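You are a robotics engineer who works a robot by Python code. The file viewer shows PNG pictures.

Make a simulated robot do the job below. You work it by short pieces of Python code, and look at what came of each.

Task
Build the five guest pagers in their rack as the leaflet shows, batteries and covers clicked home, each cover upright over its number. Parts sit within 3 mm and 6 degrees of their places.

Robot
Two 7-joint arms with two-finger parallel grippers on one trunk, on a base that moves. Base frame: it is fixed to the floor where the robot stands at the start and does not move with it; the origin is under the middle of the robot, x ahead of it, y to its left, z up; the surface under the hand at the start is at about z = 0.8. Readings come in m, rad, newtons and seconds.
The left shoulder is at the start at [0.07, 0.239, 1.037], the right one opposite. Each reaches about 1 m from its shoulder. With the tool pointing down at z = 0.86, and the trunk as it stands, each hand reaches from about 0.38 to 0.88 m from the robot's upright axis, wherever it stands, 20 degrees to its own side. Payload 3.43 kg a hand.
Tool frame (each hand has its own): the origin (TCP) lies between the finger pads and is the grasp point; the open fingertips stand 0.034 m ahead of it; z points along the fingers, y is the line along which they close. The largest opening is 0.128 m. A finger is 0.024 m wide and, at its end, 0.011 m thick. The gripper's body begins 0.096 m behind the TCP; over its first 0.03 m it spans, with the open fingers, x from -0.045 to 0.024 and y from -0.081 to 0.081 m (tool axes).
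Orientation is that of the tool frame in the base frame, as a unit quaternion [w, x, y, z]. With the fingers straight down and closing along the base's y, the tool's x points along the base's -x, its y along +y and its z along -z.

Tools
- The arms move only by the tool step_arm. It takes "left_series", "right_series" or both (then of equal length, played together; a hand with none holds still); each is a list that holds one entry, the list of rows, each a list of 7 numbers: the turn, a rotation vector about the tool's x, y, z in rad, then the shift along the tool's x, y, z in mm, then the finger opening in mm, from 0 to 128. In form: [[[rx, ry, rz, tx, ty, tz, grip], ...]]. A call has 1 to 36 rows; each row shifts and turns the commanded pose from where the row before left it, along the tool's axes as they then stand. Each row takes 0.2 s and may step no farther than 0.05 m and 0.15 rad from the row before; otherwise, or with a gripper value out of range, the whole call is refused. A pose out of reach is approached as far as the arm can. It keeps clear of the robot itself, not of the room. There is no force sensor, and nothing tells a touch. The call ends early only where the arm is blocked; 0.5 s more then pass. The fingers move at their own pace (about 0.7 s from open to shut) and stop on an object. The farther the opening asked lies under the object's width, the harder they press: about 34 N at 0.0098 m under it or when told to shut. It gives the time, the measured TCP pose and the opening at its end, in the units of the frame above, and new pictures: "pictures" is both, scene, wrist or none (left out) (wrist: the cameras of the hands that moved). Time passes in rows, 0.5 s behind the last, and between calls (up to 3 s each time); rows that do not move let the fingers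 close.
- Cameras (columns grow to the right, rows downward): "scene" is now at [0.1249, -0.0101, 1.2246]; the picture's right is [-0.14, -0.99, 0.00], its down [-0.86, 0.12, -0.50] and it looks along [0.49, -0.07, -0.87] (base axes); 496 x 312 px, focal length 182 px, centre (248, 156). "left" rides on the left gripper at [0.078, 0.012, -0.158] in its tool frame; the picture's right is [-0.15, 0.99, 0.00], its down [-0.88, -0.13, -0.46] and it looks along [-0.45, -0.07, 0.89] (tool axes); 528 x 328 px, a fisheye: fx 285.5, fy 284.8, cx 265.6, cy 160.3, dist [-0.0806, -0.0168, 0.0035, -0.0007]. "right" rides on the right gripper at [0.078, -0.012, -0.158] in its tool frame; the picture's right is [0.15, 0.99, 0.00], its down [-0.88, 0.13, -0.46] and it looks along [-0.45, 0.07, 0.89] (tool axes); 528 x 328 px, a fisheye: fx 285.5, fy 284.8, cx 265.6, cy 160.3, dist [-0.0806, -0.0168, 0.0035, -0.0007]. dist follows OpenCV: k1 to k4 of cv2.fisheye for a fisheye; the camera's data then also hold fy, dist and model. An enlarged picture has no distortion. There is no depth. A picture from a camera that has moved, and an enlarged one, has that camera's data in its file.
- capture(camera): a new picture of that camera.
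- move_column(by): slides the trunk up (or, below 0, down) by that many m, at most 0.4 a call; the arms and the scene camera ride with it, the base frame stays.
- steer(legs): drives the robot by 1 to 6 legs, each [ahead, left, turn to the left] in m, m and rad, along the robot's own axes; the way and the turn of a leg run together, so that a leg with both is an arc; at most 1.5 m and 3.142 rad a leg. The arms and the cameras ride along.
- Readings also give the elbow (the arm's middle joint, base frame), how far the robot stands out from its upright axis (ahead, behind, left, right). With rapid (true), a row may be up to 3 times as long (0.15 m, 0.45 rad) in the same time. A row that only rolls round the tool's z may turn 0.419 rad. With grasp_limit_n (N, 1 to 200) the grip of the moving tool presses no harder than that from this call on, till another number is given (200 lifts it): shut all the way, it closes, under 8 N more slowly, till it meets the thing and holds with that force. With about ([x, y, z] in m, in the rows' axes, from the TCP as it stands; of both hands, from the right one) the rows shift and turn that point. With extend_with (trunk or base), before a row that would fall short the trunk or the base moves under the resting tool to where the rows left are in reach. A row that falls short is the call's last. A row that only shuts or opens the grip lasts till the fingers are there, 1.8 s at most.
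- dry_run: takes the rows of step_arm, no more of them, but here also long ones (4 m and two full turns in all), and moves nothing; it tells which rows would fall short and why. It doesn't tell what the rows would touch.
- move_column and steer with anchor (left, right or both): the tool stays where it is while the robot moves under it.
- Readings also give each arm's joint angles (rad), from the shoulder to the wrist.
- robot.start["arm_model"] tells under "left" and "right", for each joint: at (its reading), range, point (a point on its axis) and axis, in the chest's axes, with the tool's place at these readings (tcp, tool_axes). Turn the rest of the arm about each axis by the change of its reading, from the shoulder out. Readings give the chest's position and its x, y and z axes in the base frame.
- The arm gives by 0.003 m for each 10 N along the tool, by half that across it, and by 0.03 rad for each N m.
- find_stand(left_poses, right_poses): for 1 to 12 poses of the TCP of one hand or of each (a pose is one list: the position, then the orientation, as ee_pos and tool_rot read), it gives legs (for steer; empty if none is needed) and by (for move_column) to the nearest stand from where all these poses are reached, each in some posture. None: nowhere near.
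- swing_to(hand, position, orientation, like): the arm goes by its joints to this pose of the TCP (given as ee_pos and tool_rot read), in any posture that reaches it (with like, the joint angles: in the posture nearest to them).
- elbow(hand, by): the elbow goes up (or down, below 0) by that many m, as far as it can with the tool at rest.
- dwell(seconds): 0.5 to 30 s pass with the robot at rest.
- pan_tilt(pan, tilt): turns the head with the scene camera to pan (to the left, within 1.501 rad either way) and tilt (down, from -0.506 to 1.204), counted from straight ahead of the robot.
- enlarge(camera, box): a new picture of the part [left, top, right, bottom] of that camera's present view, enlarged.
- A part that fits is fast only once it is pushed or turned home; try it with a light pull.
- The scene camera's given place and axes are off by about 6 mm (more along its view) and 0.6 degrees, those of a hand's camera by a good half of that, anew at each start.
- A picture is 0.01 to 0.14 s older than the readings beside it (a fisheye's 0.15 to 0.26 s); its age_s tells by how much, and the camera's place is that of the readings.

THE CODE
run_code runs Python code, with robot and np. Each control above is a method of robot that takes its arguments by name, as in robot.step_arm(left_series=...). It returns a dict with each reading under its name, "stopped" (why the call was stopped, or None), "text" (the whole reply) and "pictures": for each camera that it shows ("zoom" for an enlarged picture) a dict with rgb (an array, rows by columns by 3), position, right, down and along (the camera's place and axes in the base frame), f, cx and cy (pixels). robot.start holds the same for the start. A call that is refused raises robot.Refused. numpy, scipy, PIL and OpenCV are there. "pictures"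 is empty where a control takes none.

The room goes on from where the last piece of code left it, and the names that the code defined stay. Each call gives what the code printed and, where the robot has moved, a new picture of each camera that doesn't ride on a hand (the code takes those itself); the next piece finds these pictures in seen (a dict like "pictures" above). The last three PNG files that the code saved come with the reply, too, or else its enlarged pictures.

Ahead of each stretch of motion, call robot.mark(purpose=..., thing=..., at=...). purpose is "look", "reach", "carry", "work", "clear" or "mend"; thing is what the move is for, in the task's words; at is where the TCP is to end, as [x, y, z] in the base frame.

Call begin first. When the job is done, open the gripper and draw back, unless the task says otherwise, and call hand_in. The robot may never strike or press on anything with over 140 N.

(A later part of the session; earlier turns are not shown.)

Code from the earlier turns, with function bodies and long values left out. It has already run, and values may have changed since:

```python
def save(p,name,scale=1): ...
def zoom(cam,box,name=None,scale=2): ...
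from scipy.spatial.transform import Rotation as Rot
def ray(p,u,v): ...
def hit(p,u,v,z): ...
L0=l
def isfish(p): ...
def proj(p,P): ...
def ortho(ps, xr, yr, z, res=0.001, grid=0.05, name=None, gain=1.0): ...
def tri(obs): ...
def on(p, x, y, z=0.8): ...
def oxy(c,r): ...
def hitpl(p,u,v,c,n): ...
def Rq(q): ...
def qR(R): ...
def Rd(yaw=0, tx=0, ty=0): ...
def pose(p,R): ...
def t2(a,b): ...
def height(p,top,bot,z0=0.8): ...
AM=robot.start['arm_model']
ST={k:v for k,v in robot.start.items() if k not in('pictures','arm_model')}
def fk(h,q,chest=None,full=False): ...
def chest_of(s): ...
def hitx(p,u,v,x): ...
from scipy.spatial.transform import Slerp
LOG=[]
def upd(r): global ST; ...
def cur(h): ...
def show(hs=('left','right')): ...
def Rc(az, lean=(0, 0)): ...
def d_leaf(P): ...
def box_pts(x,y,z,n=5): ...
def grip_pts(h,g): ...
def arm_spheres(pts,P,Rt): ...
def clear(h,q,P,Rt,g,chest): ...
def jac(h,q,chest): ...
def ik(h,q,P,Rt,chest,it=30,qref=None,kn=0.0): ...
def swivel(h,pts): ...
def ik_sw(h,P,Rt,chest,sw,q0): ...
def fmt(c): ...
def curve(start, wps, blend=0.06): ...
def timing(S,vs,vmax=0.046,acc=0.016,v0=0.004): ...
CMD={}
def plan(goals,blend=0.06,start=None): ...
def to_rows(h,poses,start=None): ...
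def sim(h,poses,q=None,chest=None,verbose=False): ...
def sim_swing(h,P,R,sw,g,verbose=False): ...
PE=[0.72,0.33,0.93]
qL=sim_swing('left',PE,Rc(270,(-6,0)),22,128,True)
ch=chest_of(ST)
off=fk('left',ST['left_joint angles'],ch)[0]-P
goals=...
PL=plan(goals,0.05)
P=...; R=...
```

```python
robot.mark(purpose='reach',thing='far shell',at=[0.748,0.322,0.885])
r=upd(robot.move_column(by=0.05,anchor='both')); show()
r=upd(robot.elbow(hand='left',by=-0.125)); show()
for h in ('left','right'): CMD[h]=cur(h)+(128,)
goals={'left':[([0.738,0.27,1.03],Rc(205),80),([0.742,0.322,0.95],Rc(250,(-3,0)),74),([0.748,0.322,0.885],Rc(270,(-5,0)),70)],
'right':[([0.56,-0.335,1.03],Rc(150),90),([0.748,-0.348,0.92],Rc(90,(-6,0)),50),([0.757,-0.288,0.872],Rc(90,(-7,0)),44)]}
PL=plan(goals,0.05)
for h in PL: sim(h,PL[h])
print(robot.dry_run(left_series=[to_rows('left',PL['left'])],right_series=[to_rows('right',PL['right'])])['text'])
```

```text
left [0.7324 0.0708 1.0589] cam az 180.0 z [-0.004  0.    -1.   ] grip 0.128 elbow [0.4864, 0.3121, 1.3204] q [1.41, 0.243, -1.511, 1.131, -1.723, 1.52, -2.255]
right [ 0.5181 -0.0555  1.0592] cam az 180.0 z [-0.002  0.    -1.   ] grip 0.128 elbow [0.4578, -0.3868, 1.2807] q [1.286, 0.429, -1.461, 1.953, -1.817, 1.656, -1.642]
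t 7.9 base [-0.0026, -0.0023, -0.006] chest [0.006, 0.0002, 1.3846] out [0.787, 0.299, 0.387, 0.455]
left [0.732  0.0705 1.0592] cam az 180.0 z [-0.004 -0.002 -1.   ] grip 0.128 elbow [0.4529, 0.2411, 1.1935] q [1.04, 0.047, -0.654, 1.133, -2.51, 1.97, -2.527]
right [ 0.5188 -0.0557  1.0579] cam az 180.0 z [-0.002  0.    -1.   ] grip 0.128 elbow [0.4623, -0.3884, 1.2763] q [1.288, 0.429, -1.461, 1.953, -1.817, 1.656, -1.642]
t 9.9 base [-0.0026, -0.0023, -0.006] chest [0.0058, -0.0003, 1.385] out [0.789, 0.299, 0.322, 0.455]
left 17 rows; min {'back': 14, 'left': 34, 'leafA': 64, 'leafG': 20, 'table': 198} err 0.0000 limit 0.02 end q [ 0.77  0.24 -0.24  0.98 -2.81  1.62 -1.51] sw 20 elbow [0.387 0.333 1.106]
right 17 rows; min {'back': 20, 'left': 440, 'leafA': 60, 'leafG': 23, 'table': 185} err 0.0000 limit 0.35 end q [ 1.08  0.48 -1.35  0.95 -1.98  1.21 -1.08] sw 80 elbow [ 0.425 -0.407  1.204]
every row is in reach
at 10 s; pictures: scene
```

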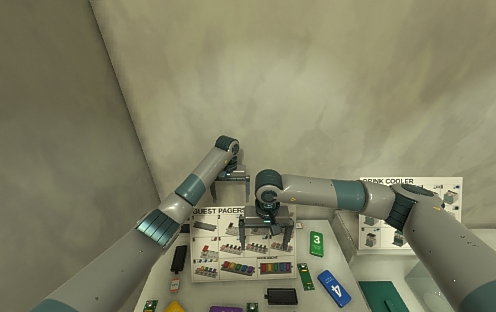

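```python
import time
NOM={}
def nominal(h,p):
    P,R=cur(h); M=R.as_matrix()
    return M.T@(np.array(p['position'])-P), M.T@np.array([p['right'],p['down'],p['along']]).T
VIEWS=[]
def snap(h):
    p=robot.capture(camera=h)['pictures'][h]; p['h']=h; p['t']=ST['t']; p['tool']=cur(h); p['grip']=ST.get(h+'_grip_width'); return p
def zbox(base,pts,m=6,mins=40):
    uv=proj(base,np.array(pts)); H,W=base['rgb'].shape[:2]
    c=(uv.min(0)+uv.max(0))/2; s=np.maximum((uv.max(0)-uv.min(0))/2+m,mins/2)
    b=[max(0,c[0]-s[0]),max(0,c[1]-s[1]),min(W,c[0]+s[0]),min(H,c[1]+s[1])]
    if b[2]-b[0]<8 or b[3]-b[1]<8: return None
    return [int(b[0]),int(b[1]),int(np.ceil(b[2])),int(np.ceil(b[3]))]
def look(base,pts,name=None,m=6,tag=None,scale=2):
    b=zbox(base,pts,m)
    if b is None: return None
    z=robot.enlarge(camera=base['h'],box=b)['pictures']['zoom']
    for k in ('h','t','tool','grip'): z[k]=base[k]
    z['tag']=tag; VIEWS.append(z)
    if name: save(z,name,scale)
    return z
def rect(x,y,yaw,L,W,z):
    c,s=np.cos(np.radians(yaw)),np.sin(np.radians(yaw))
    return [[x+c*a-s*b,y+s*a+c*b,z] for a in (-L/2,L/2) for b in (-W/2,W/2)]
PCB={'p1':[0.400,0.348,0.5],'p2':[0.390,-0.020,0],'p3':[0.361,-0.240,0],'p4':[0.531,-0.242,1.5],'p5':[0.185,-0.322,-7]}
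def calib_shots(h,names=None):
    b=snap(h); got=[]
    for n,(x,y,a) in PCB.items():
        if names and n not in names: continue
        pts=rect(x,y,a,0.11,0.05,0.802); uv=proj(b,np.array(pts))
        if (uv[:,0]>20).all() and (uv[:,0]<508).all() and (uv[:,1]>0).all() and (uv[:,1]<240).all():
            look(b,pts,tag=n); got.append(n)
    print(h,'calib',got); return b
for h in ('left','right'):
    b=calib_shots(h); print(nominal(h,b))
def run(PL,limit=None,**kw):
    n=len(next(iter(PL.values()))); r=None
    for i in range(0,n,36):
        args={h+'_series':[to_rows(h,PL[h][i:i+36])] for h in PL}
        if limit: args['grasp_limit_n']=limit
        r=upd(robot.step_arm(**args,**kw))
        if r.get('stopped'):
            for h in PL: CMD[h]=cur(h)+(CMD[h][2],)
            print(r['text']); return r
        for h in PL: CMD[h]=PL[h][i:i+36][-1]
    for h in PL:
        p,R=cur(h); print(h,'err mm',((p-CMD[h][0])*1000).round(1),'deg',np.degrees((R*CMD[h][1].inv()).as_rotvec()).round(2),'grip',ST[h+'_grip_width'],'elbow',ST[h+'_elbow'],'q',ST[h+'_joint angles'])
    return r
goals={'left':[([0.738,0.25,1.03],Rc(205),80)],'right':[([0.55,-0.335,1.03],Rc(155),90)]}
PL=plan(goals,0.05)
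for h in PL: sim(h,PL[h])
robot.mark(purpose='reach',thing='far shell and far battery',at=[0.748,0.322,0.885])
r=run(PL); show()
bl=calib_shots('left'); br=calib_shots('right'); save(bl,'a.png',2); save(br,'b.png',2)
```

```text
left calib []
(array([ 0.0798,  0.0109, -0.1575]), array([[-0.1465, -0.8798, -0.4522],
       [ 0.9892, -0.1316, -0.0643],
       [-0.003 , -0.4568,  0.8896]]))
right calib ['p1', 'p4']
(array([ 0.0774, -0.0126, -0.1596]), array([[ 0.1465, -0.8808, -0.4503],
       [ 0.9892,  0.1303,  0.0669],
       [-0.0002, -0.4553,  0.8904]]))
left 9 rows; min {'back': 24, 'left': 46, 'leafA': 127, 'leafG': 45, 'table': 274} err 0.0000 limit 0.02 end q [ 0.95  0.28 -0.5   1.19 -2.53  1.96 -2.35] sw 32 elbow [0.427 0.344 1.164]
right 9 rows; min {'back': 212, 'left': 438, 'leafA': 172, 'leafG': 53, 'table': 344} err 0.0000 limit 0.35 end q [ 1.21  0.99 -1.4   1.92 -1.8   1.51 -1.79] sw 87 elbow [ 0.318 -0.581  1.296]
STOPPED: stopped in row 8 (left hand): the arm was blocked; the commanded pose is now the measured one
t: 11.9
left_ee_pos: [0.7364, 0.1981, 1.037]
left_tool_rot: [0.0, -0.154, 0.988, -0.001]
left_grip_width: 0.0813
left_joint angles: [1.086, 0.356, -0.887, 1.201, -2.192, 1.813, -2.229]
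left_elbow: [0.4412, 0.364, 1.213]
right_ee_pos: [0.5397, -0.2506, 1.0377]
right_tool_rot: [0.001, 0.155, 0.988, 0.001]
right_grip_width: 0.091
right_joint angles: [1.216, 0.852, -1.408, 1.993, -1.827, 1.562, -1.709]
right_elbow: [0.357, -0.5391, 1.2824]
left joints allow a turn about the tool's z of: [0.873, -5.411]
right joints allow a turn about the tool's z of: [4.887, -1.222]
trunk travel left (down, up): [-0.866, 0.074]
robot x, y, heading: [-0.0027, -0.0023, -0.006]
stands out: [0.79, 0.299, 0.453, 0.615]
chest position: [0.0055, 0.0001, 1.3863]
chest axes: [[1.0, 0.0, -0.0042], [0.0, 1.0, 0.0004], [0.0042, -0.0004, 1.0]]
head pan, tilt: [-0.002, 0.552]
stopped in row 8 (left hand): the arm was blocked; the commanded pose is now the measured one
left [0.7364 0.1981 1.037 ] cam az -162.3 z [ 0.0003 -0.002  -1.    ] grip 0.0813 elbow [0.4412, 0.364, 1.213] q [1.086, 0.356, -0.887, 1.201, -2.192, 1.813, -2.229]
right [ 0.5397 -0.2506  1.0377] cam az 162.2 z [ 0.0023  0.0017 -1.    ] grip 0.091 elbow [0.357, -0.5391, 1.2824] q [1.216, 0.852, -1.408, 1.993, -1.827, 1.562, -1.709]
t 11.9 base [-0.0027, -0.0023, -0.006] chest [0.0055, 0.0001, 1.3863] out [0.79, 0.299, 0.453, 0.615]
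left calib []
right calib ['p4']
at 12 s; pictures: scene, a.png, b.png
```

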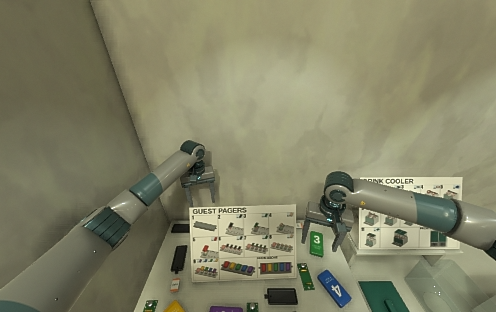

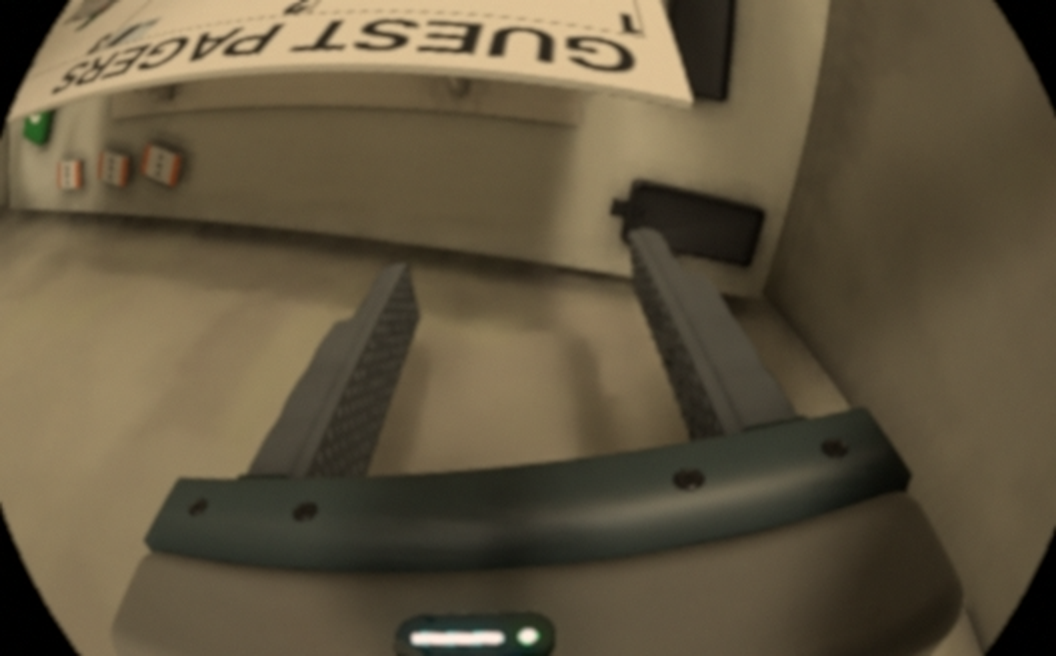

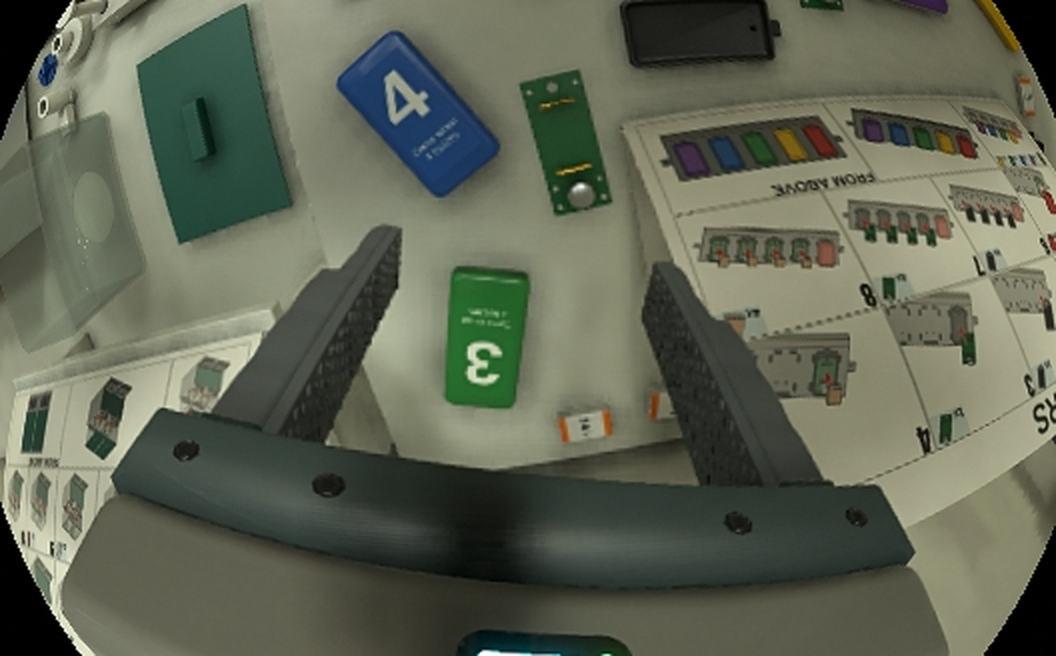

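```python
prev=LOG[-2]
for h in ('left','right'):
    ch=chest_of(prev); q=np.array(prev[h+'_joint angles']); P0,R0_=fk(h,q,ch); qa=np.array(ST[h+'_joint angles']); P1,R1=fk(h,qa,chest_of(ST))
    sl=Slerp([0,1],Rot.from_matrix([R0_,R1]))
    s0=swivel(h,fk(h,q,ch,True)[2])
    for t in np.linspace(0,1,20): q,e=ik(h,q,P0+(P1-P0)*t,sl([t])[0].as_matrix(),ch)
    print(h,'pred',q,'act',qa,'sw0 %.1f pred %.1f act %.1f'%(s0,swivel(h,fk(h,q,ch,True)[2]),swivel(h,fk(h,qa,ch,True)[2])))
for s in LOG:
    for h,k in (('left',2),('right',3)):
        P,Rt,pts,axs=fk(h,s[h+'_joint angles'],chest_of(s),True); print(h,s['stands out'][k],s[h+'_elbow'],pts[3],axs[3],'sw %.0f'%swivel(h,pts))
zoom('scene',[0,130,230,312],'a.png')
```

```text
left pred [ 0.9655  0.2215 -0.5394  1.2037 -2.5252  1.9748 -2.3961] act [ 1.086  0.356 -0.887  1.201 -2.192  1.813 -2.229] sw0 33.3 pred 32.5 act 53.1
right pred [ 1.2263  0.8528 -1.4177  1.9952 -1.8222  1.558  -1.7054] act [ 1.216  0.852 -1.408  1.993 -1.827  1.562 -1.709] sw0 79.5 pred 84.5 act 84.2
left 0.391 [0.4898, 0.3137, 1.2945] [0.4922 0.314  1.2962] [-0.0791 -0.0831 -0.9935] sw 84
right 0.456 [0.4633, -0.3869, 1.2592] [ 0.4661 -0.3882  1.2559] [ 0.1436 -0.1457  0.9789] sw 79
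left 0.387 [0.4864, 0.3121, 1.3204] [0.4895 0.3113 1.319 ] [-0.1458 -0.0582 -0.9877] sw 85
right 0.455 [0.4578, -0.3868, 1.2807] [ 0.4588 -0.3877  1.2751] [ 0.2357 -0.0996  0.9667] sw 79
left 0.322 [0.4529, 0.2411, 1.1935] [0.4537 0.2398 1.1907] [-0.2757 -0.7927 -0.5438] sw 33
right 0.455 [0.4623, -0.3884, 1.2763] [ 0.4589 -0.3881  1.2762] [ 0.2336 -0.0999  0.9672] sw 80
left 0.453 [0.4412, 0.364, 1.213] [0.4433 0.3654 1.214 ] [-0.1659 -0.592  -0.7887] sw 53
right 0.615 [0.357, -0.5391, 1.2824] [ 0.3596 -0.5403  1.2853] [ 0.2278 -0.107   0.9678] sw 84
at 12 s; pictures: a.png
```

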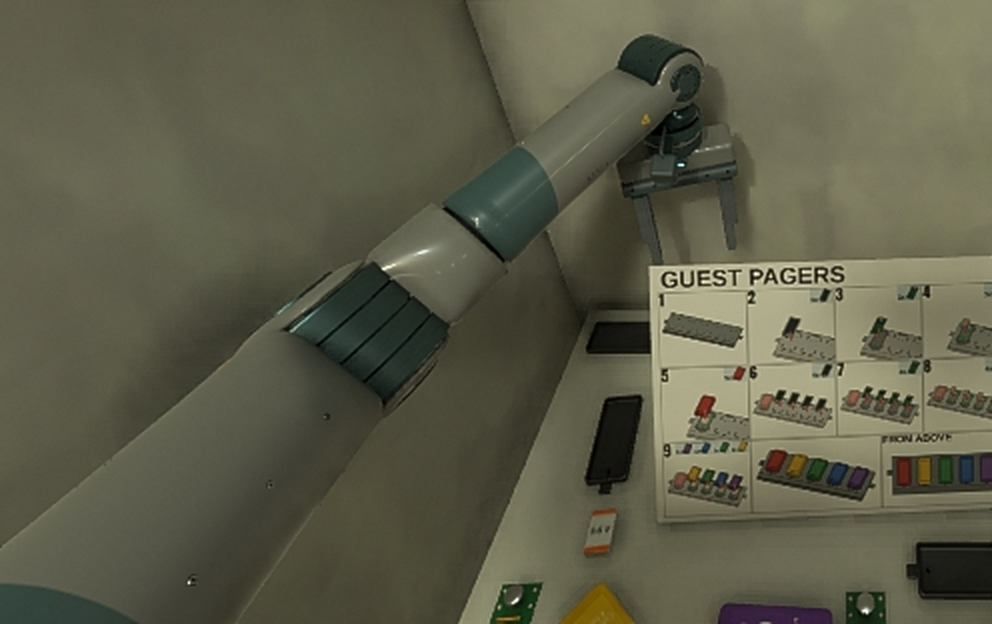

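```python
robot.mark(purpose='mend',thing='left elbow off the wall',at=ST['left_ee_pos'])
r=upd(robot.elbow(hand='left',by=-0.04)); show()
robot.mark(purpose='look',thing='floor room beside the table',at=ST['right_ee_pos'])
r=upd(robot.pan_tilt(pan=-0.6,tilt=1.2)); S2=r['pictures']['scene']; save(S2,'a.png',2)
br=snap('right')
z=zoom('right',[0,0,200,140],'b.png')
```

```text
left [0.7367 0.198  1.0374] cam az -162.3 z [ 0.0006 -0.004  -1.    ] grip 0.0813 elbow [0.4333, 0.3292, 1.1781] q [0.988, 0.257, -0.614, 1.204, -2.445, 1.944, -2.351]
right [ 0.5388 -0.2493  1.0377] cam az 162.4 z [ 0.0009  0.0059 -1.    ] grip 0.091 elbow [0.3595, -0.5393, 1.2837] q [1.22, 0.85, -1.407, 1.995, -1.826, 1.566, -1.707]
t 13.0 base [-0.0026, -0.0023, -0.006] chest [0.0069, -0.001, 1.3846] out [0.79, 0.299, 0.413, 0.615]
at 14 s; pictures: scene, a.png, b.png
```

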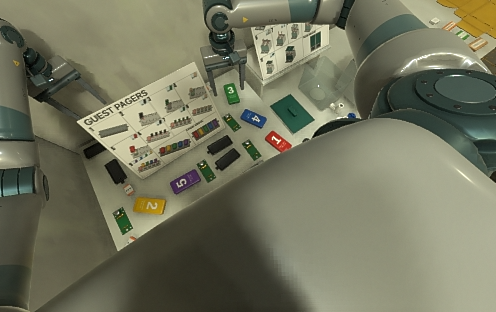

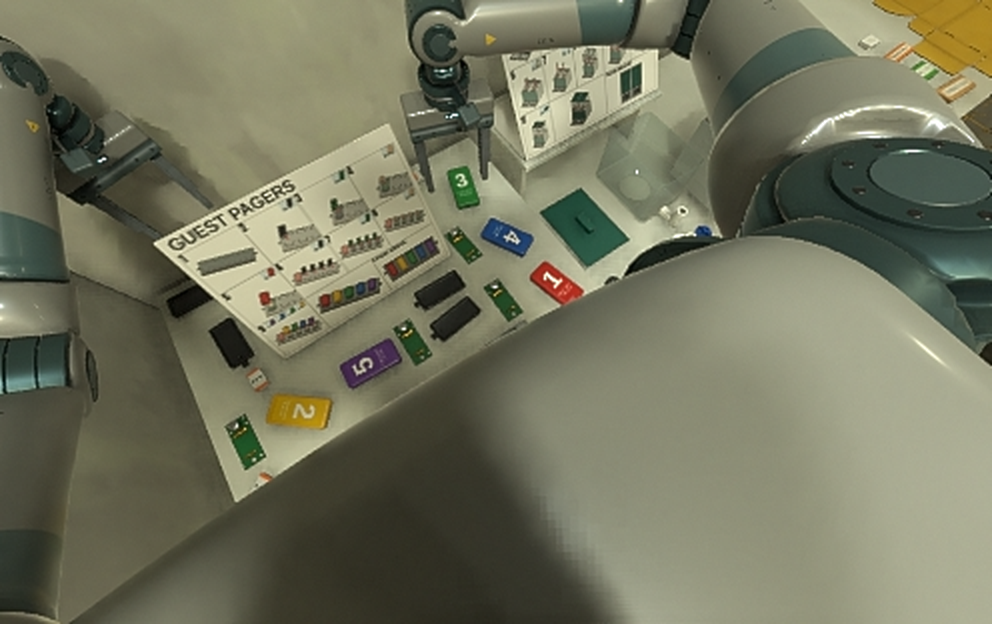

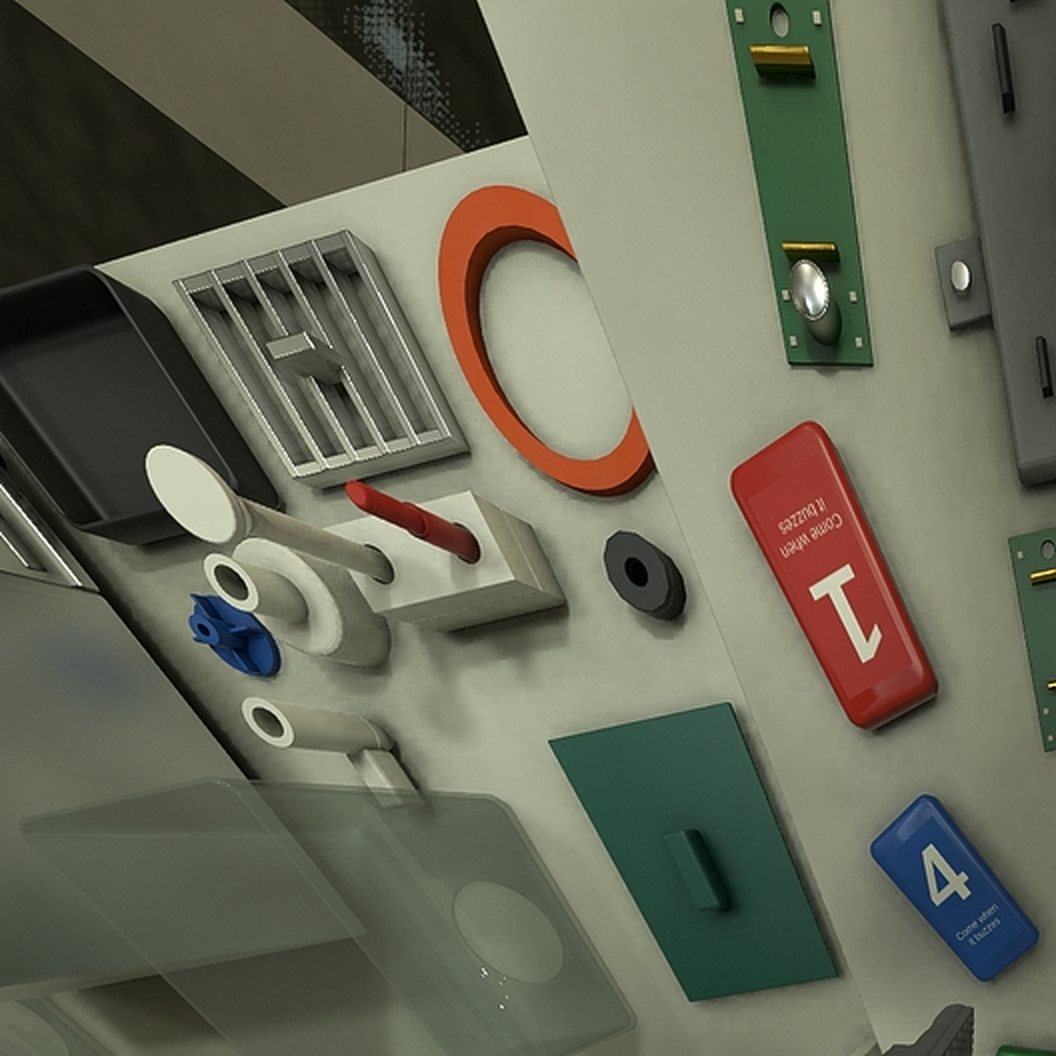

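```python
for a,b in [((550,741),(629,240)),((728,703),(586,267)),((836,975),(541,211)),((691,1000),(581,188))]:
    print(tri([(z,a[0]/2,a[1]/2),(S2,b[0]/2,b[1]/2)]))
X=tri([(z,550/2,741/2),(S2,629/2,240/2)])[0]; zb=X[2]
print('bench edge',hit(z,527/2,136/2,zb),hit(z,100/2,264/2,zb),'table edge',hit(z,527/2,136/2,.8),hit(z,800/2,860/2,.8))
zz=zoom('right',[0,0,528,120],'a.png')
z4=zoom('right',[0,0,110,60],'b.png')
z5=zoom('right',[330,0,528,60],'c.png')
```

```text
(array([ 0.3373, -0.6192,  0.7408]), [np.float64(1.4), np.float64(1.4)])
(array([ 0.3383, -0.4754,  0.7438]), [np.float64(3.2), np.float64(3.2)])
(array([ 0.5349, -0.4758,  0.7503]), [np.float64(0.8), np.float64(0.8)])
(array([ 0.5364, -0.617 ,  0.7446]), [np.float64(0.6), np.float64(0.6)])
bench edge [ 0.1016 -0.4694  0.7408] [ 0.1015 -0.725   0.7408] table edge [ 0.1484 -0.4392  0.8   ] [ 0.4451 -0.442   0.8   ]
at 14 s; pictures: a.png, b.png, c.png
```

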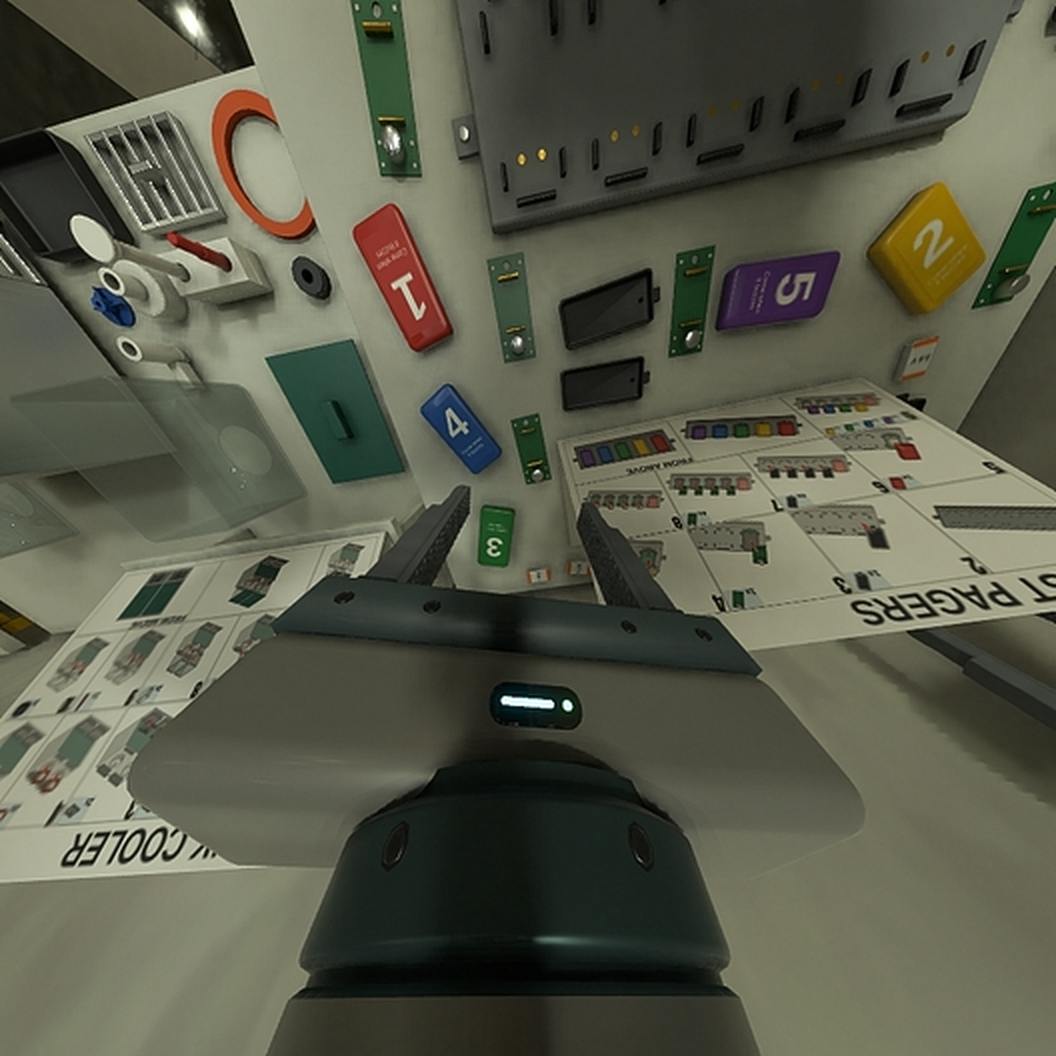

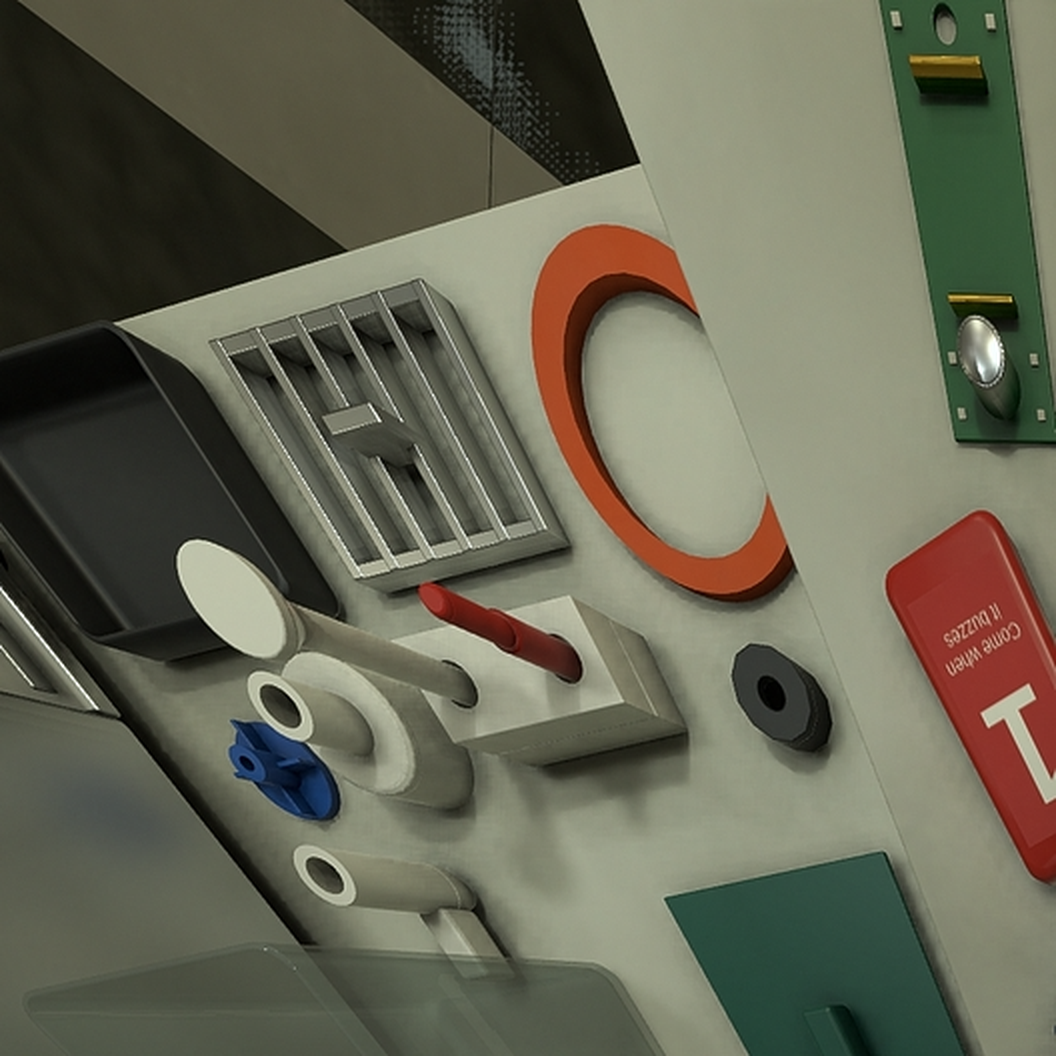

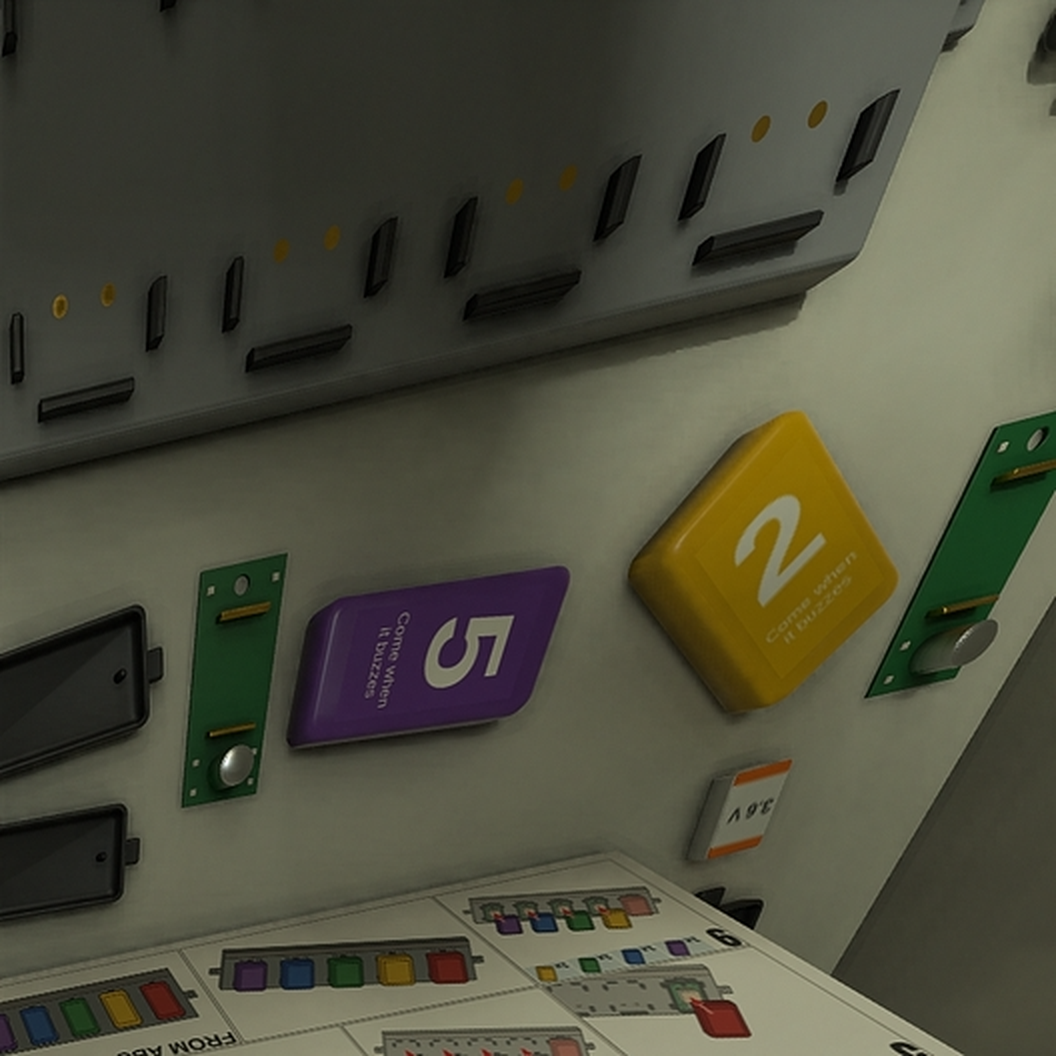

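```python
MARG=0.21
def ikm(h,q,P,Rt,chest):
    q,e=ik(h,q,P,Rt,chest); lo,hi=np.array(AM[h]['range']).T
    def viol(q): return np.maximum(0,q-(hi-MARG))-np.maximum(0,(lo+MARG)-q)
    for _ in range(40):
        v=viol(q)
        if np.abs(v).max()<2e-3: break
        J=jac(h,q,chest)[3]; n=np.linalg.svd(J)[2][-1]; a=n[v!=0]; st=-(v@n)/max(a@a,1e-3); st=np.clip(st,-0.05,0.05)
        if abs(st)<1e-3: break
        q2,e2=ik(h,np.clip(q+st*n,lo,hi),P,Rt,chest,it=4)
        if viol(q2)@viol(q2)>=v@v: break
        q,e=q2,e2
    return q,e
def arm_spheres(pts,P,Rt):
    sh,el,wr=pts[1],pts[3],pts[5]
    S=[sh+(el-sh)*t for t in np.linspace(0.1,1,8)]; r=[0.07]*7+[0.088]
    S+=[el+(wr-el)*t for t in np.linspace(0.1,0.95,14)]; r+=list(np.linspace(0.056,0.041,14))
    S+=[wr,P-Rt[:,2]*0.18]; r+=[0.05,0.036]
    return np.array(S),np.array(r)
def sim(h,poses,q=None,chest=None,verbose=False,quiet=False):
    chest=chest or chest_of(ST); off=np.zeros(3)
    if q is None:
        q=ST[h+'_joint angles']; off=fk(h,q,chest)[0]-cur(h)[0]
    lo,hi=np.array(AM[h]['range']).T; worst={}; me=0; ml=9; allp=[]
    for i,(p,R,g) in enumerate(poses):
        q,e=ikm(h,q,p+off,R.as_matrix(),chest); c,pts=clear(h,q,p,R.as_matrix(),g,chest); me=max(me,e); ml=min(ml,np.minimum(q-lo,hi-q).min()); allp.append(arm_spheres(pts,p,R.as_matrix())+(grip_pts(h,g)@R.as_matrix().T+p,))
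        for k,v in c.items(): worst[k]=min(worst.get(k,9),v)
        if verbose: print(i,p.round(3),q.round(2),int(swivel(h,pts)),fmt(c),round(e,4))
    if not quiet: print(h,len(poses),'rows; min',fmt(worst),'err %.4f limit %.2f'%(me,ml),'end q',q.round(2),'sw',int(swivel(h,pts)),'elbow',pts[3].round(3))
    return q,allp,worst,me
for h in ('left','right'): CMD[h]=cur(h)+(CMD[h][2],)
CMD['left']=cur('left')+(81,); CMD['right']=cur('right')+(91,)
goals={'left':[([0.745,0.215,0.985],Rc(225,(-2,0)),76),([0.748,0.29,0.92],Rc(262,(-4,0)),70),([0.750,0.318,0.875],Rc(270,(-5,0)),70),([0.755,0.321,0.836],Rc(270,(-5,0)),70)]}
PL=plan(goals,0.05)
for dz,dy in ((0,0),(0.03,0),(0.05,0),(0.03,-0.05),(0,-0.05)):
    c,C=chest_of(ST); ch2=(c+[0,dy,dz],C); print('dz',dz,'dy',dy); h='left'
    P,R=cur(h); q=np.array(ST[h+'_joint angles']); P0=fk(h,q,(c,C))[0]
    for d in np.linspace(0,1,8): q,e=ik(h,q,P0,R.as_matrix(),(c+d*np.array([0,dy,dz]),C))
    sim(h,PL[h],q,ch2,verbose=(dz==0.03 and dy==0))
```

```text
dz 0 dy 0
left 12 rows; min {'back': 10, 'left': -15, 'leafA': 54, 'leafG': 22, 'table': 149} err 0.0001 limit 0.21 end q [ 0.88  0.32 -0.68  0.74 -2.45  1.35 -1.4 ] sw 45 elbow [0.405 0.356 1.141]
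dz 0.03 dy 0
0 [0.737 0.2   1.032] [ 1.01  0.3  -0.78  1.14 -2.33  1.8  -2.26] 46 {'back': 29, 'left': 17, 'leafA': 129, 'leafG': 45, 'table': 294} 0.0
1 [0.739 0.203 1.021] [ 0.99  0.3  -0.76  1.12 -2.35  1.78 -2.18] 45 {'back': 23, 'left': 18, 'leafA': 119, 'leafG': 43, 'table': 288} 0.0
2 [0.742 0.208 1.005] [ 0.97  0.29 -0.74  1.1  -2.39  1.75 -2.07] 44 {'back': 17, 'left': 21, 'leafA': 106, 'leafG': 45, 'table': 280} 0.0
3 [0.744 0.216 0.989] [ 0.94  0.29 -0.72  1.08 -2.42  1.72 -1.95] 43 {'back': 12, 'left': 22, 'leafA': 93, 'leafG': 30, 'table': 273} 0.0
4 [0.745 0.228 0.974] [ 0.92  0.29 -0.69  1.06 -2.45  1.69 -1.84] 42 {'back': 10, 'left': 20, 'leafA': 81, 'leafG': 22, 'table': 265} 0.0
5 [0.746 0.245 0.959] [ 0.9   0.3  -0.66  1.04 -2.47  1.66 -1.74] 41 {'back': 10, 'left': 16, 'leafA': 71, 'leafG': 26, 'table': 258} 0.0
6 [0.747 0.262 0.945] [ 0.88  0.31 -0.63  1.01 -2.5   1.62 -1.63] 40 {'back': 12, 'left': 12, 'leafA': 65, 'leafG': 29, 'table': 252} 0.0
7 [0.748 0.279 0.93 ] [ 0.86  0.31 -0.6   0.98 -2.52  1.59 -1.53] 39 {'back': 15, 'left': 9, 'leafA': 63, 'leafG': 23, 'table': 243} 0.0
8 [0.749 0.298 0.907] [ 0.84  0.31 -0.57  0.92 -2.55  1.52 -1.45] 38 {'back': 20, 'left': 8, 'leafA': 65, 'leafG': 30, 'table': 220} 0.0
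9 [0.751 0.317 0.872] [ 0.83  0.3  -0.55  0.8  -2.56  1.42 -1.43] 37 {'back': 23, 'left': 13, 'leafA': 61, 'leafG': 36, 'table': 186} 0.0
10 [0.754 0.32  0.847] [ 0.85  0.27 -0.55  0.67 -2.57  1.33 -1.46] 37 {'back': 20, 'left': 26, 'leafA': 54, 'leafG': 44, 'table': 160} 0.0
11 [0.755 0.321 0.836] [ 0.87  0.25 -0.55  0.59 -2.57  1.28 -1.49] 37 {'back': 19, 'left': 33, 'leafA': 51, 'leafG': 51, 'table': 149} 0.0
left 12 rows; min {'back': 10, 'left': 8, 'leafA': 51, 'leafG': 22, 'table': 149} err 0.0000 limit 0.21 end q [ 0.87  0.25 -0.55  0.59 -2.57  1.28 -1.49] sw 37 elbow [0.41  0.329 1.166]
dz 0.05 dy 0
left 12 rows; min {'back': 10, 'left': 26, 'leafA': 49, 'leafG': 22, 'table': 149} err 0.0000 limit 0.21 end q [ 0.89  0.2  -0.46  0.45 -2.65  1.2  -1.56] sw 31 elbow [0.419 0.309 1.191]
dz 0.03 dy -0.05
left 12 rows; min {'back': 10, 'left': 37, 'leafA': 44, 'leafG': 22, 'table': 149} err 0.0000 limit 0.21 end q [ 0.9   0.29 -0.51  0.49 -2.55  1.24 -1.6 ] sw 36 elbow [0.415 0.294 1.179]
dz 0 dy -0.05
left 12 rows; min {'back': 10, 'left': 14, 'leafA': 48, 'leafG': 22, 'table': 149} err 0.0000 limit 0.21 end q [ 0.89  0.36 -0.64  0.66 -2.44  1.32 -1.5 ] sw 45 elbow [0.405 0.322 1.149]
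at 14 s; pictures: none, as the robot has not moved
```

```python
robot.mark(purpose='reach',thing='far shell and far battery',at=[0.748,0.318,0.875])
r=upd(robot.move_column(by=0.05,anchor='both')); show()
CMD['left']=cur('left')+(81,); CMD['right']=cur('right')+(91,)
goals={'left':[([0.742,0.222,0.98],Rc(228,(-2,0)),76)],'right':[([0.57,-0.335,1.02],Rc(145),80),([0.66,-0.345,0.96],Rc(112,(-3,0)),60)]}
PL=plan(goals,0.05)
ok=True
for h in PL:
    q,_,w,e=sim(h,PL[h]); ok&=min(w.values())>0.01
if ok: r=run(PL); show()
bl=calib_shots('left'); br=calib_shots('right'); save(bl,'a.png',2); save(br,'b.png',2)
```

```text
left [0.7364 0.1979 1.0378] cam az -162.3 z [ 0.0003 -0.002  -1.    ] grip 0.0813 elbow [0.424, 0.326, 1.2055] q [0.935, 0.246, -0.623, 1.148, -2.484, 1.852, -2.382]
right [ 0.5386 -0.2493  1.0372] cam az 162.4 z [ 0.0006  0.004  -1.    ] grip 0.091 elbow [0.3593, -0.5391, 1.3142] q [1.157, 0.834, -1.454, 1.946, -1.899, 1.489, -1.726]
t 15.7 base [-0.0026, -0.0023, -0.006] chest [0.0055, -0.0005, 1.4335] out [0.787, 0.299, 0.408, 0.61]
left 8 rows; min {'back': 13, 'left': 21, 'leafA': 84, 'leafG': 22, 'table': 272} err 0.0000 limit 0.21 end q [ 0.89  0.28 -0.66  1.07 -2.49  1.7  -1.9 ] sw 40 elbow [0.414 0.336 1.19 ]
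right 8 rows; min {'back': 98, 'left': 644, 'leafA': 128, 'leafG': 51, 'table': 274} err 0.0000 limit 0.53 end q [ 1.07  0.77 -1.37  1.4  -1.93  1.32 -1.31] sw 85 elbow [ 0.365 -0.514  1.278]
Traceback (most recent call last):
  File "code28", line 10, in <module>
    if ok: r=run(PL); show()
             ~~~^^^^
  File "code23", line 44, in run
    r=upd(robot.step_arm(**args,**kw))
          ~~~~~~~~~~~~~~^^^^^^^^^^^^^
Refused: row 4 steps farther than a row can; nothing moved
at 16 s; pictures: scene
```

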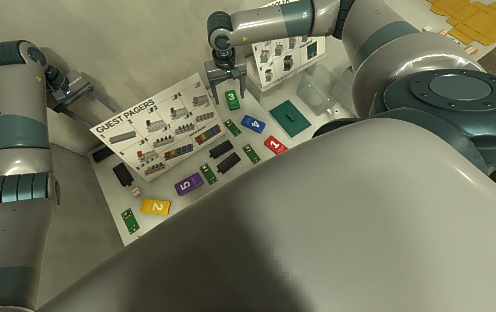

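```python
def plan(goals,blend=0.06,start=None,vmax=0.044):
    cs={}
    for h,w in goals.items():
        S,at,vs=curve((start or CMD)[h],w,blend); s,T=timing(S,vs,vmax); cs[h]=(at,s,T)
    n=int(np.ceil(max(c[2][-1] for c in cs.values())))
    return {h:[at(np.interp(T[-1]*k/n,T,s)) for k in range(1,n+1)] for h,(at,s,T) in cs.items()}
PL=plan(goals,0.05,vmax=0.035)
r=run(PL); show()
bl=calib_shots('left'); br=calib_shots('right'); save(bl,'a.png',2); save(br,'b.png',2)
```

```text
left err mm [-1.7  2.1  1.9] deg [ 0.11 -0.21 -0.2 ] grip 0.0755 elbow [0.412, 0.3565, 1.2042] q [0.922, 0.323, -0.777, 1.093, -2.388, 1.656, -1.845]
right err mm [-1.4  0.8  1. ] deg [ 0.01 -0.05  0.27] grip 0.0597 elbow [0.36, -0.5161, 1.2812] q [1.061, 0.771, -1.368, 1.419, -1.944, 1.316, -1.306]
left [0.7403 0.2241 0.9819] cam az -132.2 z [ 0.0386  0.0018 -0.9993] grip 0.0755 elbow [0.412, 0.3565, 1.2042] q [0.922, 0.323, -0.777, 1.093, -2.388, 1.656, -1.845]
right [ 0.6586 -0.3442  0.961 ] cam az 112.2 z [ 0.0532  0.0004 -0.9986] grip 0.0597 elbow [0.36, -0.5161, 1.2812] q [1.061, 0.771, -1.368, 1.419, -1.944, 1.316, -1.306]
t 19.5 base [-0.0026, -0.0023, -0.006] chest [0.0062, -0.0009, 1.4348] out [0.8, 0.299, 0.44, 0.595]
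left calib []
right calib []
at 19 s; pictures: scene, a.png, b.png
```

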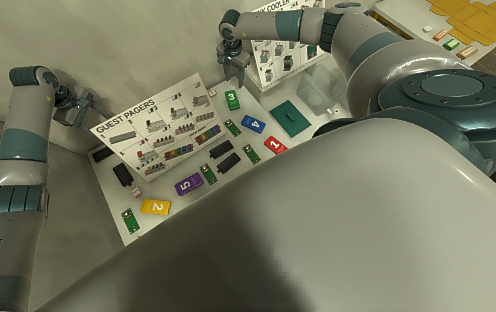

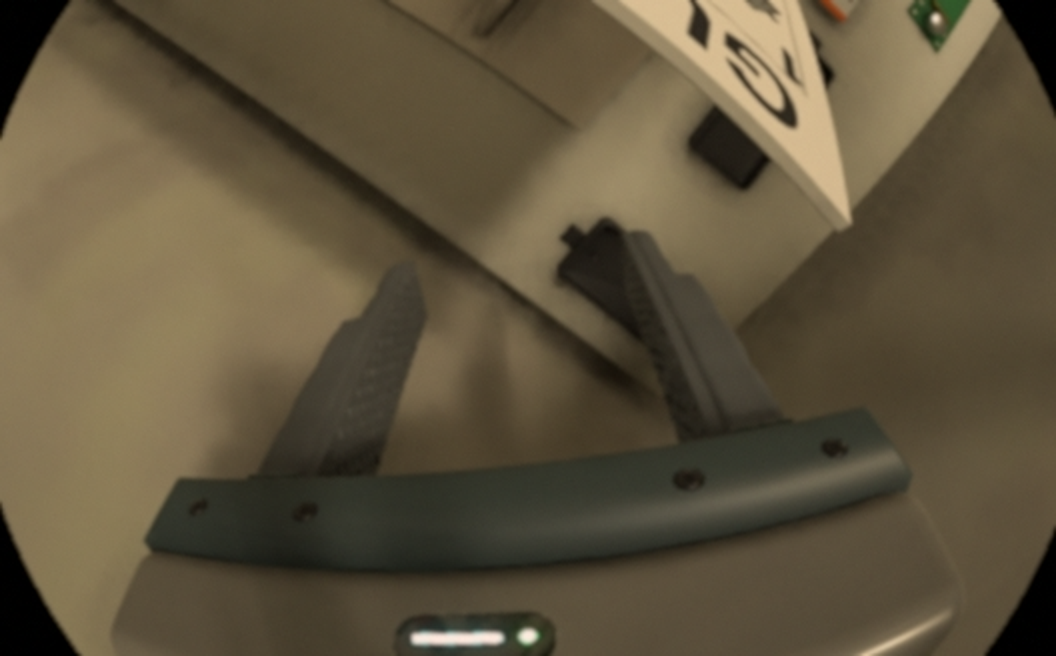

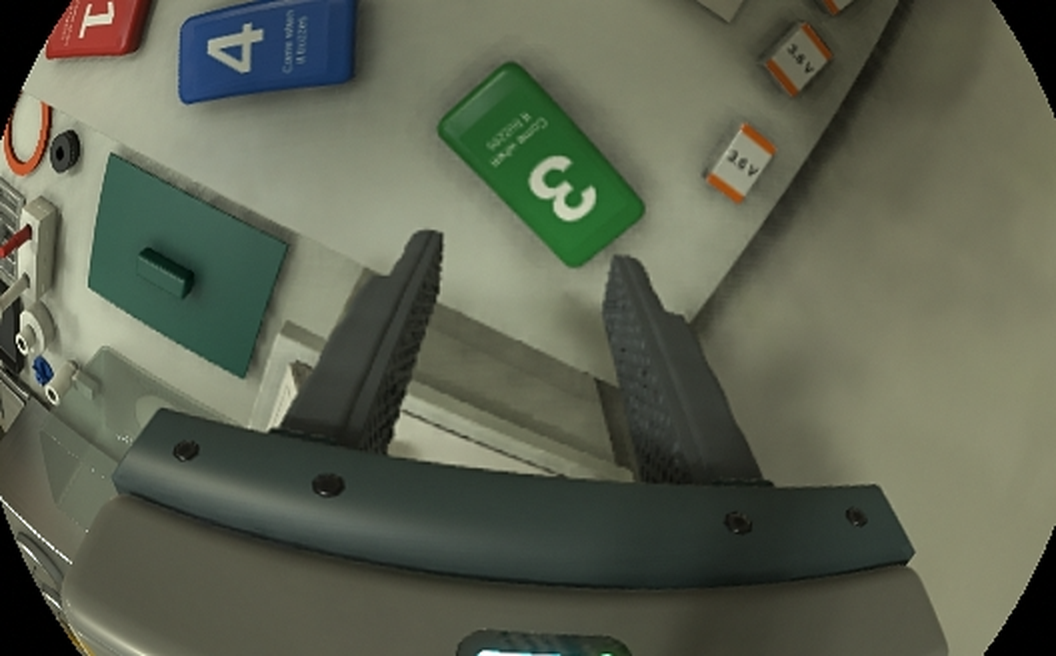

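```python
MARG=0.36
for wp in ([([0.752,0.225,0.915],Rc(266,(-4,0)),72),([0.752,0.262,0.872],Rc(270,(-5,0)),70),([0.753,0.312,0.862],Rc(270,(-5,0)),70),([0.755,0.315,0.836],Rc(270,(-5,0)),70)],):
    PL=plan({'left':wp},0.03,vmax=0.025)
    for dz,dy in ((0,0),(0.02,0),(0,-0.04)):
        c,C=chest_of(ST); ch2=(c+[0,dy,dz],C); print('dz',dz,'dy',dy); h='left'
        P,R=cur(h); q=np.array(ST[h+'_joint angles']); P0=fk(h,q,(c,C))[0]
        for d in np.linspace(0,1,8): q,e=ik(h,q,P0,R.as_matrix(),(c+d*np.array([0,dy,dz]),C))
        off=P0-P
        sim(h,[(p+0*off,R_,g) for p,R_,g in PL[h]],None if dz==0 and dy==0 else q,ch2,verbose=(dz==0 and dy==0))
zl=look(bl,[[0.66,0.225,1.06],[0.66,0.18,1.06]],'a.png',m=30)
print(tri([(bl,849/2,220/2),(L0,465,37)]))
```

```text
dz 0 dy 0
0 [0.743 0.222 0.975] [ 0.92  0.31 -0.77  1.06 -2.4   1.64 -1.81] 46 {'back': 12, 'left': 15, 'leafA': 81, 'leafG': 17, 'table': 283} 0.0
1 [0.744 0.223 0.967] [ 0.91  0.3  -0.76  1.04 -2.41  1.63 -1.74] 45 {'back': 11, 'left': 18, 'leafA': 75, 'leafG': 11, 'table': 280} 0.0
2 [0.745 0.223 0.96 ] [ 0.9   0.29 -0.74  1.02 -2.43  1.61 -1.68] 44 {'back': 11, 'left': 21, 'leafA': 70, 'leafG': 9, 'table': 274} 0.0
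3 [0.746 0.223 0.952] [ 0.89  0.28 -0.73  1.01 -2.45  1.59 -1.61] 43 {'back': 11, 'left': 25, 'leafA': 64, 'leafG': 6, 'table': 266} 0.0
4 [0.748 0.224 0.944] [ 0.89  0.27 -0.72  0.99 -2.47  1.58 -1.55] 43 {'back': 11, 'left': 28, 'leafA': 60, 'leafG': 6, 'table': 258} 0.0
5 [0.749 0.224 0.936] [ 0.88  0.26 -0.71  0.97 -2.48  1.56 -1.48] 42 {'back': 12, 'left': 32, 'leafA': 55, 'leafG': 7, 'table': 250} 0.0
6 [0.75  0.224 0.929] [ 0.87  0.25 -0.69  0.94 -2.5   1.54 -1.42] 41 {'back': 13, 'left': 36, 'leafA': 51, 'leafG': 6, 'table': 242} 0.0
7 [0.751 0.225 0.921] [ 0.87  0.25 -0.7   0.92 -2.5   1.52 -1.35] 41 {'back': 15, 'left': 38, 'leafA': 48, 'leafG': 9, 'table': 234} 0.0001
8 [0.752 0.231 0.909] [ 0.87  0.25 -0.7   0.89 -2.5   1.48 -1.3 ] 42 {'back': 17, 'left': 38, 'leafA': 43, 'leafG': 9, 'table': 223} 0.0
9 [0.752 0.244 0.893] [ 0.86  0.25 -0.7   0.85 -2.5   1.43 -1.29] 42 {'back': 19, 'left': 35, 'leafA': 36, 'leafG': 17, 'table': 206} 0.0
10 [0.752 0.261 0.877] [ 0.85  0.26 -0.69  0.8  -2.5   1.38 -1.31] 42 {'back': 21, 'left': 32, 'leafA': 30, 'leafG': 26, 'table': 191} 0.0
11 [0.752 0.281 0.868] [ 0.85  0.28 -0.68  0.76 -2.49  1.35 -1.34] 43 {'back': 21, 'left': 26, 'leafA': 37, 'leafG': 37, 'table': 181} 0.0
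12 [0.753 0.304 0.863] [ 0.86  0.29 -0.68  0.72 -2.48  1.32 -1.39] 44 {'back': 21, 'left': 19, 'leafA': 51, 'leafG': 39, 'table': 176} 0.0
13 [0.754 0.314 0.847] [ 0.87  0.27 -0.67  0.62 -2.47  1.26 -1.44] 44 {'back': 19, 'left': 27, 'leafA': 50, 'leafG': 45, 'table': 160} 0.0
14 [0.755 0.315 0.836] [ 0.88  0.25 -0.67  0.54 -2.47  1.22 -1.47] 43 {'back': 19, 'left': 36, 'leafA': 47, 'leafG': 51, 'table': 149} 0.0
left 15 rows; min {'back': 11, 'left': 15, 'leafA': 30, 'leafG': 6, 'table': 149} err 0.0001 limit 0.36 end q [ 0.88  0.25 -0.67  0.54 -2.47  1.22 -1.47] sw 43 elbow [0.414 0.326 1.187]
dz 0.02 dy 0
left 15 rows; min {'back': 11, 'left': 24, 'leafA': 33, 'leafG': 6, 'table': 149} err 0.0022 limit 0.18 end q [ 1.1   0.18 -2.18  0.22 -0.97  0.89 -1.57] sw 128 elbow [0.443 0.288 1.245]
dz 0 dy -0.04
left 15 rows; min {'back': 11, 'left': 36, 'leafA': 29, 'leafG': 6, 'table': 149} err 0.0000 limit 0.30 end q [ 1.    0.28 -1.09  0.33 -2.04  1.06 -1.56] sw 67 elbow [0.433 0.29  1.222]
(array([0.658 , 0.2413, 1.038 ]), [np.float64(1.0), np.float64(1.0)])
at 19 s; pictures: a.png
```

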